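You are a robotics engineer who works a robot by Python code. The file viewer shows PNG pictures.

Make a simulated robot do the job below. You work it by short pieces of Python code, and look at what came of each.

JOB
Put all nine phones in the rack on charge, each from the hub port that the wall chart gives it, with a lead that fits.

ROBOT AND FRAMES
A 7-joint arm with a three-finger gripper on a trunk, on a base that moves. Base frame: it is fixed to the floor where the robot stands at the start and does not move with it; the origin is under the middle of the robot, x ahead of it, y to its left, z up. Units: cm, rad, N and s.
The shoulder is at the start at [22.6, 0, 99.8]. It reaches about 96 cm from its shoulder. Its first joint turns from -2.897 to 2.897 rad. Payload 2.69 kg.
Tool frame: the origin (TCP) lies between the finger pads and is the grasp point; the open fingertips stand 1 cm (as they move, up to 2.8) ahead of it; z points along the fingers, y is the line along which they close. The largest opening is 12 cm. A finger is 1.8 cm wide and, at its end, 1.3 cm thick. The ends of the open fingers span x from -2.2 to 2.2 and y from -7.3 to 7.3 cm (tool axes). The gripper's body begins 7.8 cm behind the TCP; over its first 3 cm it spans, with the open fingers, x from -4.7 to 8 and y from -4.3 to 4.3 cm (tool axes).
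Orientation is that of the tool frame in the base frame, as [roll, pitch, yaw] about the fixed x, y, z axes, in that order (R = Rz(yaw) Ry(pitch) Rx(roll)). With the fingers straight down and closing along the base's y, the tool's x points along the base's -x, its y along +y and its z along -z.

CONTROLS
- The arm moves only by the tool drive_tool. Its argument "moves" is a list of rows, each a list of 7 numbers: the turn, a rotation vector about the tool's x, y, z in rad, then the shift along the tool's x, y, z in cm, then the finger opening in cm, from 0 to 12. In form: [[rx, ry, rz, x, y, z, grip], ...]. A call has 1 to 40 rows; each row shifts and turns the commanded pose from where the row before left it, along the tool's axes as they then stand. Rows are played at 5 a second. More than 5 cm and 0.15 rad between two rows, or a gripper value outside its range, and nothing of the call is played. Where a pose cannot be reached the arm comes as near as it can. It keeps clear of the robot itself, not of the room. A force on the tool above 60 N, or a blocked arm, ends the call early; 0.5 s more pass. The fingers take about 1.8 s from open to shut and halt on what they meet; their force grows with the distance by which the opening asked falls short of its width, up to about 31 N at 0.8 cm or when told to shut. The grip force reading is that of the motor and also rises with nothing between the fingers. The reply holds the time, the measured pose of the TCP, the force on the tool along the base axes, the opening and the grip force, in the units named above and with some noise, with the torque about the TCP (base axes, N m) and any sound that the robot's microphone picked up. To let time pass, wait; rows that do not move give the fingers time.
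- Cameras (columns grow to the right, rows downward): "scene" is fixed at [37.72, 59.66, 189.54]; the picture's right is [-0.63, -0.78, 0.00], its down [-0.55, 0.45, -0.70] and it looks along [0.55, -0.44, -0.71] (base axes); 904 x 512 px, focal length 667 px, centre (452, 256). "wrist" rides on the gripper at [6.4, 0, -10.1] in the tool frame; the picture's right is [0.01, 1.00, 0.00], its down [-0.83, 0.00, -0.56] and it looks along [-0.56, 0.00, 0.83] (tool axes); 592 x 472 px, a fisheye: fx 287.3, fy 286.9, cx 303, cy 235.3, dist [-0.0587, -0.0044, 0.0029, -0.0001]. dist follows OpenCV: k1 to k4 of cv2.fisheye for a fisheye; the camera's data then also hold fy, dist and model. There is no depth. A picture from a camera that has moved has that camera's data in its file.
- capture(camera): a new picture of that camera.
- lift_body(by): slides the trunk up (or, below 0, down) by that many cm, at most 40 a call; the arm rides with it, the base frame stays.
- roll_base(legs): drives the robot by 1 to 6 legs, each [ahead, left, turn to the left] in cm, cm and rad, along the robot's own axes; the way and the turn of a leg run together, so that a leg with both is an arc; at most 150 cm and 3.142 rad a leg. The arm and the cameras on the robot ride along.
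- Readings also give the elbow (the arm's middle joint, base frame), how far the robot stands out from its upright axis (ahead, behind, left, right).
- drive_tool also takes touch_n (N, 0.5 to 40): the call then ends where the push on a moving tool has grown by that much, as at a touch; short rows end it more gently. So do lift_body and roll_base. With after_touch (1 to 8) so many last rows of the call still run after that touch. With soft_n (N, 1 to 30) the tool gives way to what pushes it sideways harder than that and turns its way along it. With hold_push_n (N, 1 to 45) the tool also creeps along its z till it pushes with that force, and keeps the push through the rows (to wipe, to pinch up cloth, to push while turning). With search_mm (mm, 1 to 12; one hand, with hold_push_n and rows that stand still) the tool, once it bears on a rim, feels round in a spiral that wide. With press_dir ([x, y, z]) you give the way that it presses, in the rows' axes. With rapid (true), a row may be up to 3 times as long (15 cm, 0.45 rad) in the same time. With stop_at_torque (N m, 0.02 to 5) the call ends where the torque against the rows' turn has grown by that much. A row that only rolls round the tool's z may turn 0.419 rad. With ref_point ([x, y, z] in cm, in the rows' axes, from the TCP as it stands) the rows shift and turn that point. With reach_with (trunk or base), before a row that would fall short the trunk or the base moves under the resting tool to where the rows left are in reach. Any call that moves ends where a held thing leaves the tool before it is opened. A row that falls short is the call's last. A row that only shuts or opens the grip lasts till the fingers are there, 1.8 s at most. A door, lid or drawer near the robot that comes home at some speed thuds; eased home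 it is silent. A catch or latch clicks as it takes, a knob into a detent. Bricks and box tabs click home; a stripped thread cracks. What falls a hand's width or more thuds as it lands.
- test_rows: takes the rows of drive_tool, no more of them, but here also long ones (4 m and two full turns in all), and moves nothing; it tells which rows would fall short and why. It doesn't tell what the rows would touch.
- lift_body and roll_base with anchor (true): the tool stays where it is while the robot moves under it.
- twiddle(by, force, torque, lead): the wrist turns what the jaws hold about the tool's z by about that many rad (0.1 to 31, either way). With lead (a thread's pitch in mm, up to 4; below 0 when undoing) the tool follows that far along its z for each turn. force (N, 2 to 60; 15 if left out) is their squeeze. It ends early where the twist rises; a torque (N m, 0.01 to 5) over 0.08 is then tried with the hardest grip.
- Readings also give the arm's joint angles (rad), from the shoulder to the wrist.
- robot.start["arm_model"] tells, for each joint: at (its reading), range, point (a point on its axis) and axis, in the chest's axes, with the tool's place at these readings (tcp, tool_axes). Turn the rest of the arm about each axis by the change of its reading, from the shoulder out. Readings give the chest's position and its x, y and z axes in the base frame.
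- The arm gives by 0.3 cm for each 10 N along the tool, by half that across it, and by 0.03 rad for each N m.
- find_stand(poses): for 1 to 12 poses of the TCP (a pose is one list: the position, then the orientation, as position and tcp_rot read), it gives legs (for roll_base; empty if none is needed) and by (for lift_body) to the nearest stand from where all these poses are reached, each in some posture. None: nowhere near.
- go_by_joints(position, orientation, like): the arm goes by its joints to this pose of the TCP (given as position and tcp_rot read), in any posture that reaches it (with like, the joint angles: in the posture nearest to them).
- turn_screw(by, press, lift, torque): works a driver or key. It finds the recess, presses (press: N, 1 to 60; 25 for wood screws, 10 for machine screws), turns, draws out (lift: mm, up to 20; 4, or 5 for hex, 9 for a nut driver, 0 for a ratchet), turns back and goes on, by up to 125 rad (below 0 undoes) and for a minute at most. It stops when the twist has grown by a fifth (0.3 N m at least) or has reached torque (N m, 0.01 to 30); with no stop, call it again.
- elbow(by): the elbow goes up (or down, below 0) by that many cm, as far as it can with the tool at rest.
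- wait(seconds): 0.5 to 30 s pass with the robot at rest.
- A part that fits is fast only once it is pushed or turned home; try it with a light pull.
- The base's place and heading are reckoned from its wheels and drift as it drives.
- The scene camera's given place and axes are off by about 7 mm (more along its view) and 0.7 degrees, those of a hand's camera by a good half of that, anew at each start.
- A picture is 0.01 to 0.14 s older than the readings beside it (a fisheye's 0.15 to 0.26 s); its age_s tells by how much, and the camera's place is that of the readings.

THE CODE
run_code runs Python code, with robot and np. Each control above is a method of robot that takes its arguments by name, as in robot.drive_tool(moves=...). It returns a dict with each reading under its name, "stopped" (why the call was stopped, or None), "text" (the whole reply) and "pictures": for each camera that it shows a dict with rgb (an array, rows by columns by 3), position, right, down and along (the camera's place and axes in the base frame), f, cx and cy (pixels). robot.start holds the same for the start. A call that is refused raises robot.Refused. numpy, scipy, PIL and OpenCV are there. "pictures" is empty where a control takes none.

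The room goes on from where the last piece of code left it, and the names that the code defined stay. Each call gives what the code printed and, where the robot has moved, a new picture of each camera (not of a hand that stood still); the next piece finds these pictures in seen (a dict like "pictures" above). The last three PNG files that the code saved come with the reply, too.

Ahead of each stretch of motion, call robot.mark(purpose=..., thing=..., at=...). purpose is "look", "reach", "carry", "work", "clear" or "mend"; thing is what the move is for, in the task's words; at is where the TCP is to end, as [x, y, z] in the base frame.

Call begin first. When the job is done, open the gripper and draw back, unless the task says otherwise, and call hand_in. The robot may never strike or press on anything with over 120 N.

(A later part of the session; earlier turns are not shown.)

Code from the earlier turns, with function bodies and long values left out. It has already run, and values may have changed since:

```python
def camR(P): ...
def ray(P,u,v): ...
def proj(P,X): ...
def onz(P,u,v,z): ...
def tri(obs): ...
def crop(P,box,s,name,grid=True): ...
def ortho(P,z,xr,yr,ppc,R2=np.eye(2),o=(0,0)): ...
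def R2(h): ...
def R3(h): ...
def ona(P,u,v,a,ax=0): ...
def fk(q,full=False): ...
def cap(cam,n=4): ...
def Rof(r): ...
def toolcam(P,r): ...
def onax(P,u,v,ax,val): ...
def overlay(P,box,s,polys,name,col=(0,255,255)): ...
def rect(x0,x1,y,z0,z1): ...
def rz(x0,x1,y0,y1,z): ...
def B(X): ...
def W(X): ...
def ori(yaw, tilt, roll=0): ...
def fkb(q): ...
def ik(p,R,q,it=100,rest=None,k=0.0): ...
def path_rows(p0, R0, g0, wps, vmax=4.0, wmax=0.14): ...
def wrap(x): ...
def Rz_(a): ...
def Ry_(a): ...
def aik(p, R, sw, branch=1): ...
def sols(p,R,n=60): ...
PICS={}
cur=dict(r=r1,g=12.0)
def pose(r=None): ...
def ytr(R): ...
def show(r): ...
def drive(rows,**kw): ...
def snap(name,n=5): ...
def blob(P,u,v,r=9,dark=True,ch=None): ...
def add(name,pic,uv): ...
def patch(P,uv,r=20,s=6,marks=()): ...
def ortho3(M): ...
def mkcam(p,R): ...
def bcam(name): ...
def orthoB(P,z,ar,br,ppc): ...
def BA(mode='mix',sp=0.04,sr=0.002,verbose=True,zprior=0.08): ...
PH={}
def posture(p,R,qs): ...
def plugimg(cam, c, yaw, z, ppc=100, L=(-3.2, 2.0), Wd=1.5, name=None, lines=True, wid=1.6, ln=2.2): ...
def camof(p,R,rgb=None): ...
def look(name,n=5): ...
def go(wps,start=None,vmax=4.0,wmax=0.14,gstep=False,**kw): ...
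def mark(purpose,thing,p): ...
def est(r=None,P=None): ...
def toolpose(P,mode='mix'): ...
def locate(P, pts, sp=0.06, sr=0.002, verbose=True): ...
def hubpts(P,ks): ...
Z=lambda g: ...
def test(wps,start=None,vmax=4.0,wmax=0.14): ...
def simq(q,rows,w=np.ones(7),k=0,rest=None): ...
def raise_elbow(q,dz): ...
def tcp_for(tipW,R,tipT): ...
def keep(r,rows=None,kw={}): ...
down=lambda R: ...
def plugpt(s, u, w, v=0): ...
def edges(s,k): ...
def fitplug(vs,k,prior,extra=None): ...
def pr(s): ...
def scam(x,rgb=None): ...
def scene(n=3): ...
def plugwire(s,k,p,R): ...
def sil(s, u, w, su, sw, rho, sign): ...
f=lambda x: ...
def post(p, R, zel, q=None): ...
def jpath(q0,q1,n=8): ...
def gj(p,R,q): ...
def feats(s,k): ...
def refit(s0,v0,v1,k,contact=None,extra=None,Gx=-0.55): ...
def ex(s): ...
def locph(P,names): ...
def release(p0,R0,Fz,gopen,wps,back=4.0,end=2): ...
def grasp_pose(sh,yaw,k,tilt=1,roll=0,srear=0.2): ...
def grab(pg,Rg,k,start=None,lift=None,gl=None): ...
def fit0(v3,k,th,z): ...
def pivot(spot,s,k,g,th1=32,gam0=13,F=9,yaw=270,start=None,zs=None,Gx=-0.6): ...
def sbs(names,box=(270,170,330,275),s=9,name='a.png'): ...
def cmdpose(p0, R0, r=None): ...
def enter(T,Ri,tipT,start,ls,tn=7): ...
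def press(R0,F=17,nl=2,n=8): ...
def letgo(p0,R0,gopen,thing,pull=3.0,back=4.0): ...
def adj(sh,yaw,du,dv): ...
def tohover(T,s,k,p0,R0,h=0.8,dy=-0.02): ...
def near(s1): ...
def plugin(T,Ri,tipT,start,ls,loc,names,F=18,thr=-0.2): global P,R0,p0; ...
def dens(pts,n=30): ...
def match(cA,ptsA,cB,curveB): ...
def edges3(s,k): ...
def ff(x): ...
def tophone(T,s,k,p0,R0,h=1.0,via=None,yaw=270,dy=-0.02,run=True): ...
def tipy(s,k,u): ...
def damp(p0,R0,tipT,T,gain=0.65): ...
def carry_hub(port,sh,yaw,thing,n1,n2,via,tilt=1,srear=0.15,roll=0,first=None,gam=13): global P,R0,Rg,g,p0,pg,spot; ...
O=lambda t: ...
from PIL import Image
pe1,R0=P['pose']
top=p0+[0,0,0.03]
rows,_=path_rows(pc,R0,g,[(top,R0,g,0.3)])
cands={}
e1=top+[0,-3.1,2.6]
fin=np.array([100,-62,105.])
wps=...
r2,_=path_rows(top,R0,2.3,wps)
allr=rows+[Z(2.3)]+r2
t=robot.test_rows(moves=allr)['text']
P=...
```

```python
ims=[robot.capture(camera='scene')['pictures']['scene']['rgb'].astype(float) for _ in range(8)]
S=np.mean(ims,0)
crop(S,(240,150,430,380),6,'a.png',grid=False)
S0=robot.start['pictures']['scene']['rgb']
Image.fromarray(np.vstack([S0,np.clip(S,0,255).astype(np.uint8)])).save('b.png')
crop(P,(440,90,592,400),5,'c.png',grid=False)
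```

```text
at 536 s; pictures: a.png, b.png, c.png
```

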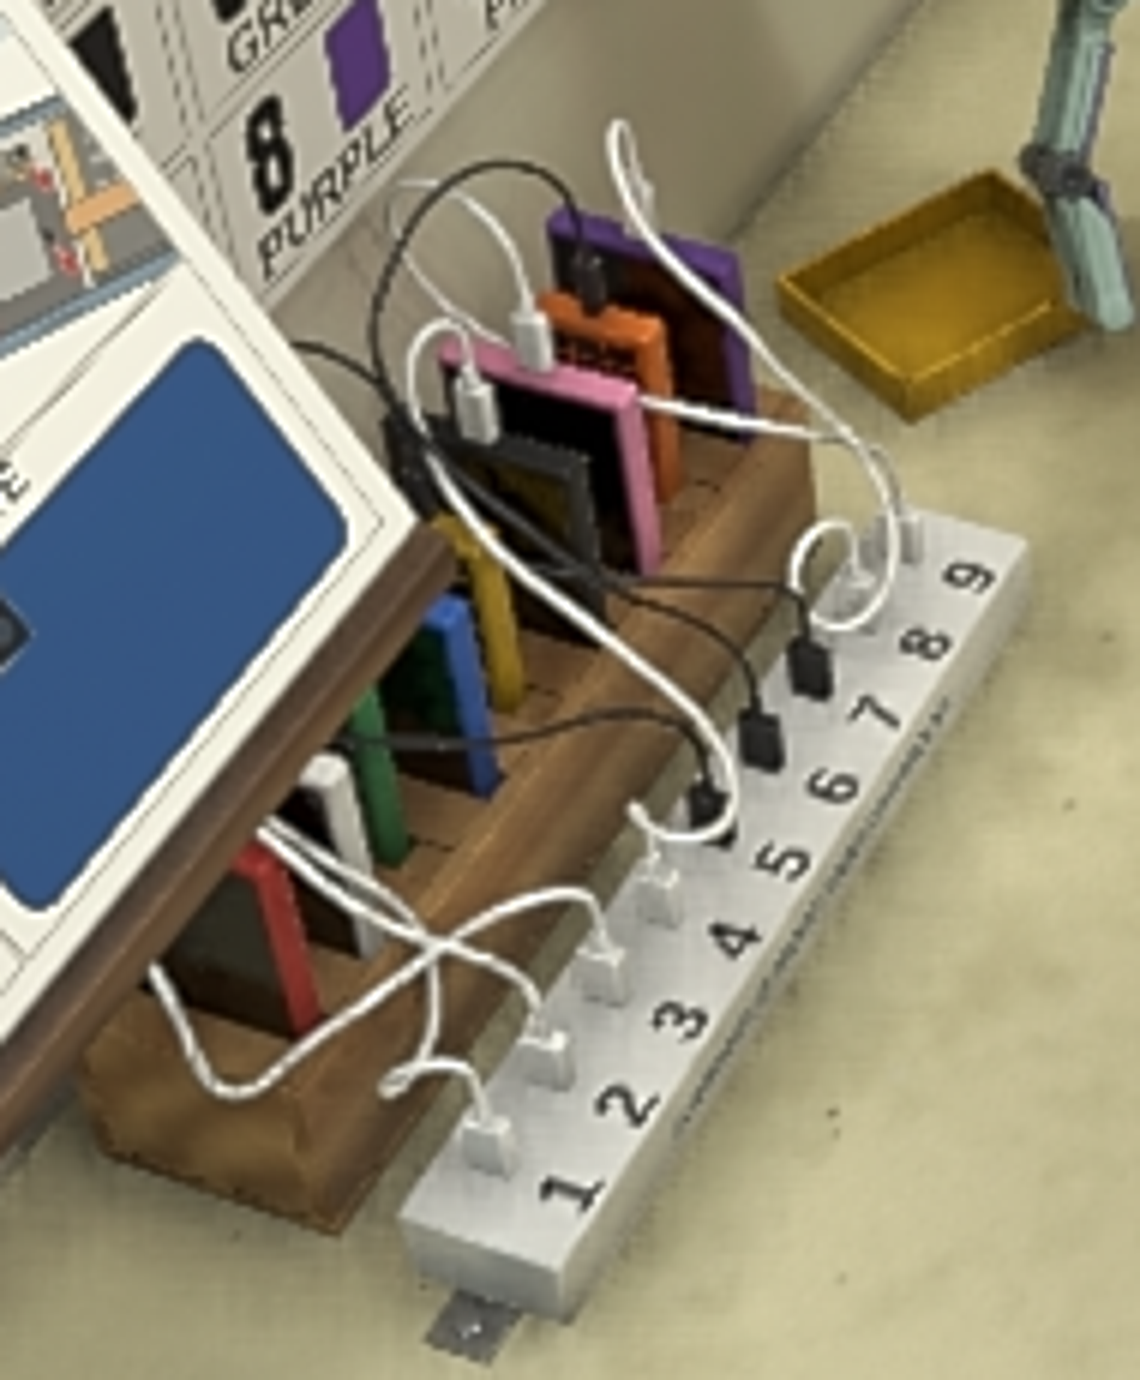

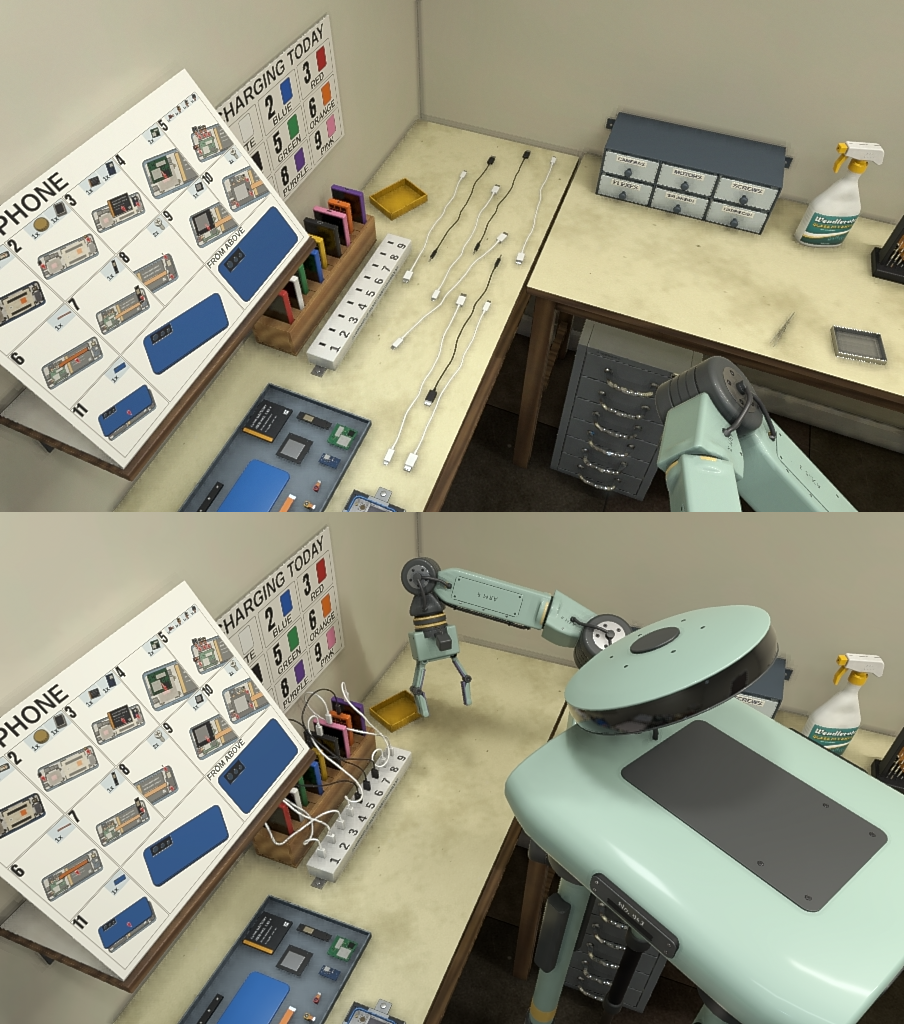

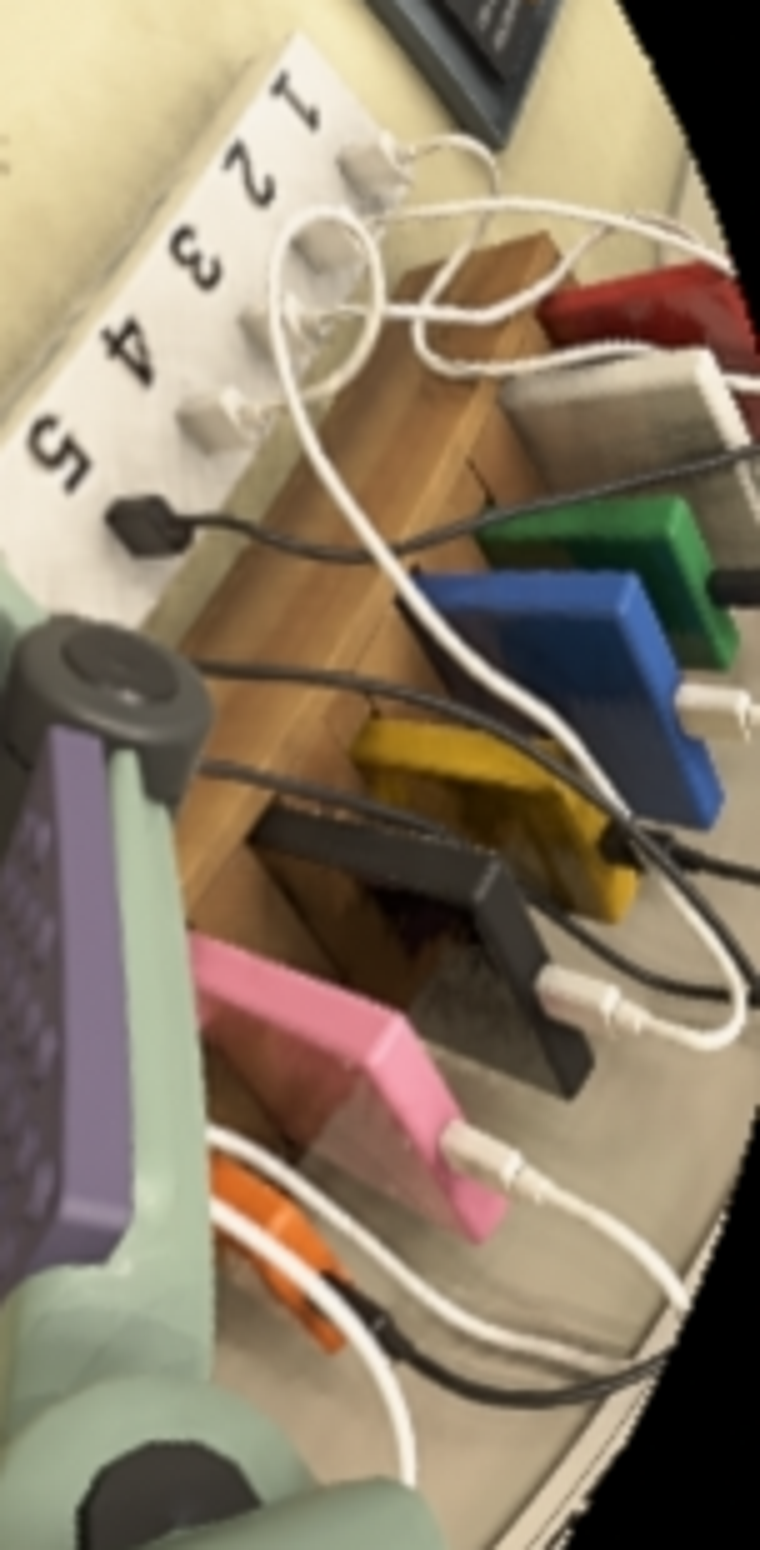

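```python
sbs(['w146','w148'],box=(255,0,345,110),s=8,name='a.png')
a=overlay(PICS['w148']['cam'],(255,0,345,110),8,[[PH[n],PH[n]+[0,0,2.2]] for n in ('red','white','green','blue')],'b.png')
```

```text
at 536 s; pictures: a.png, b.png
```

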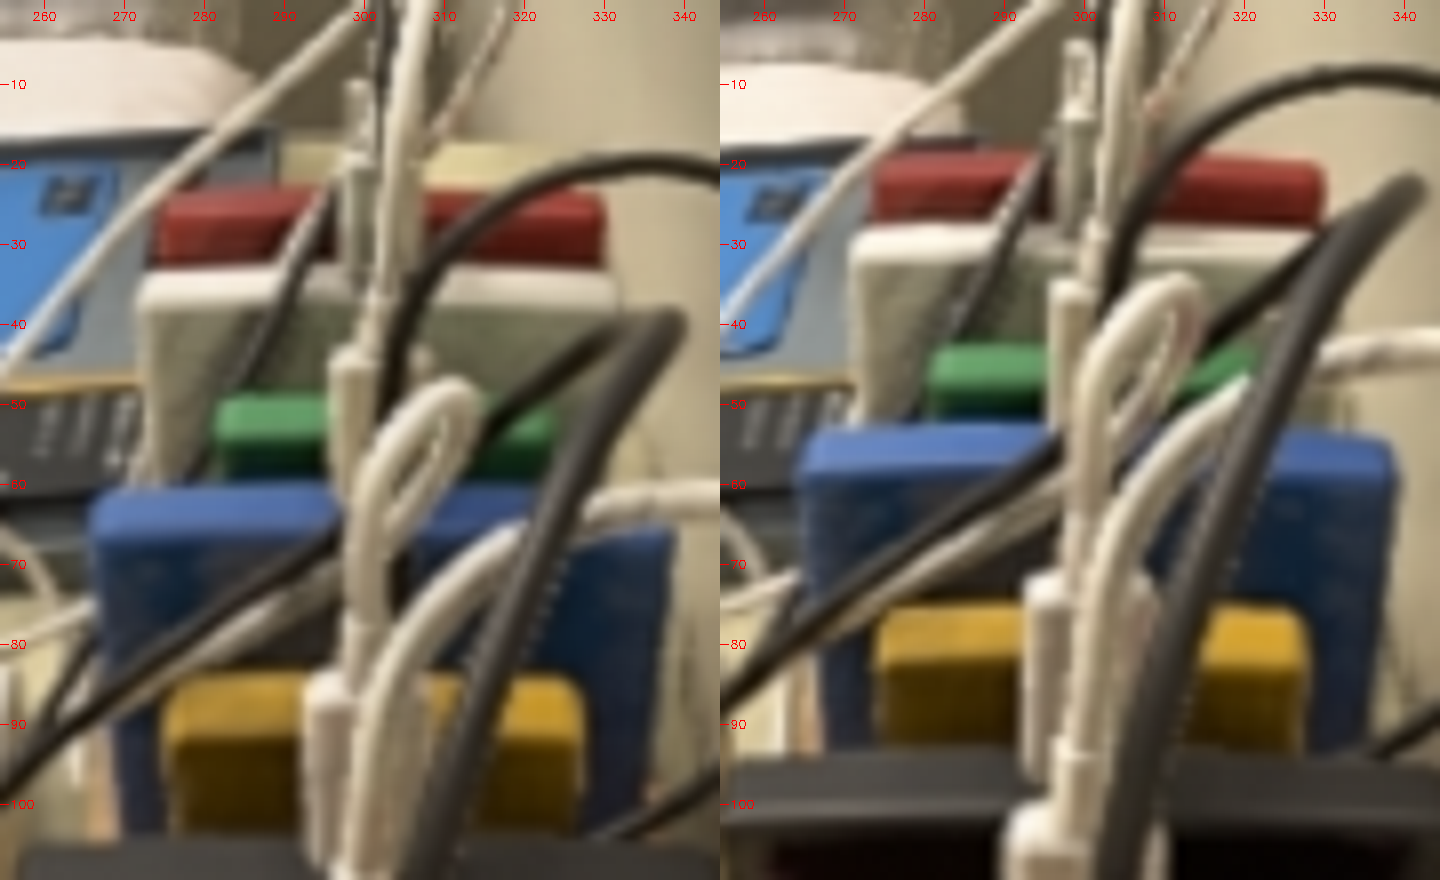

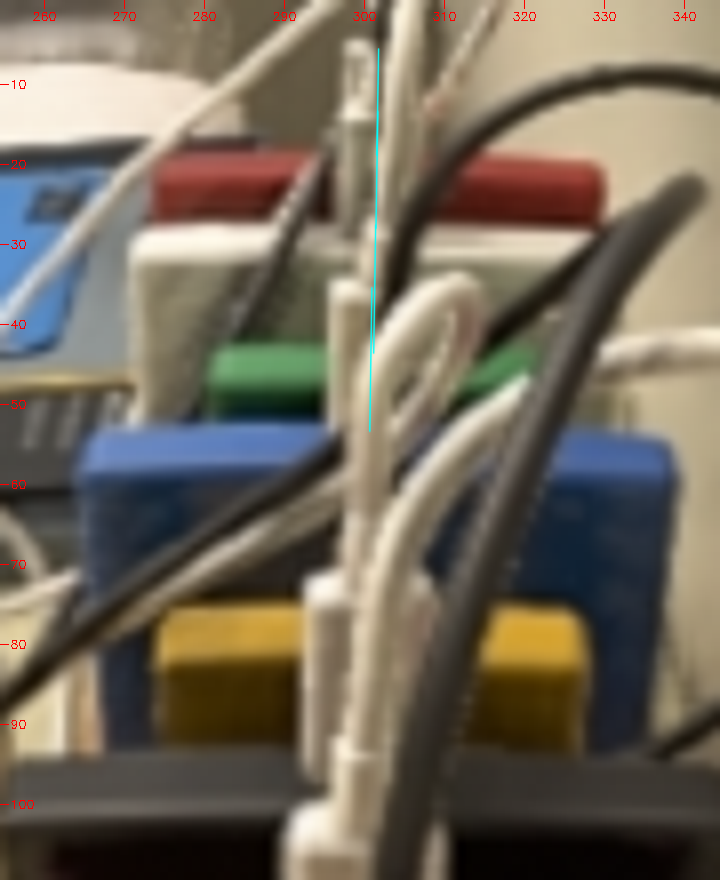

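Request:
hand_in()

```text
Handed in.
```

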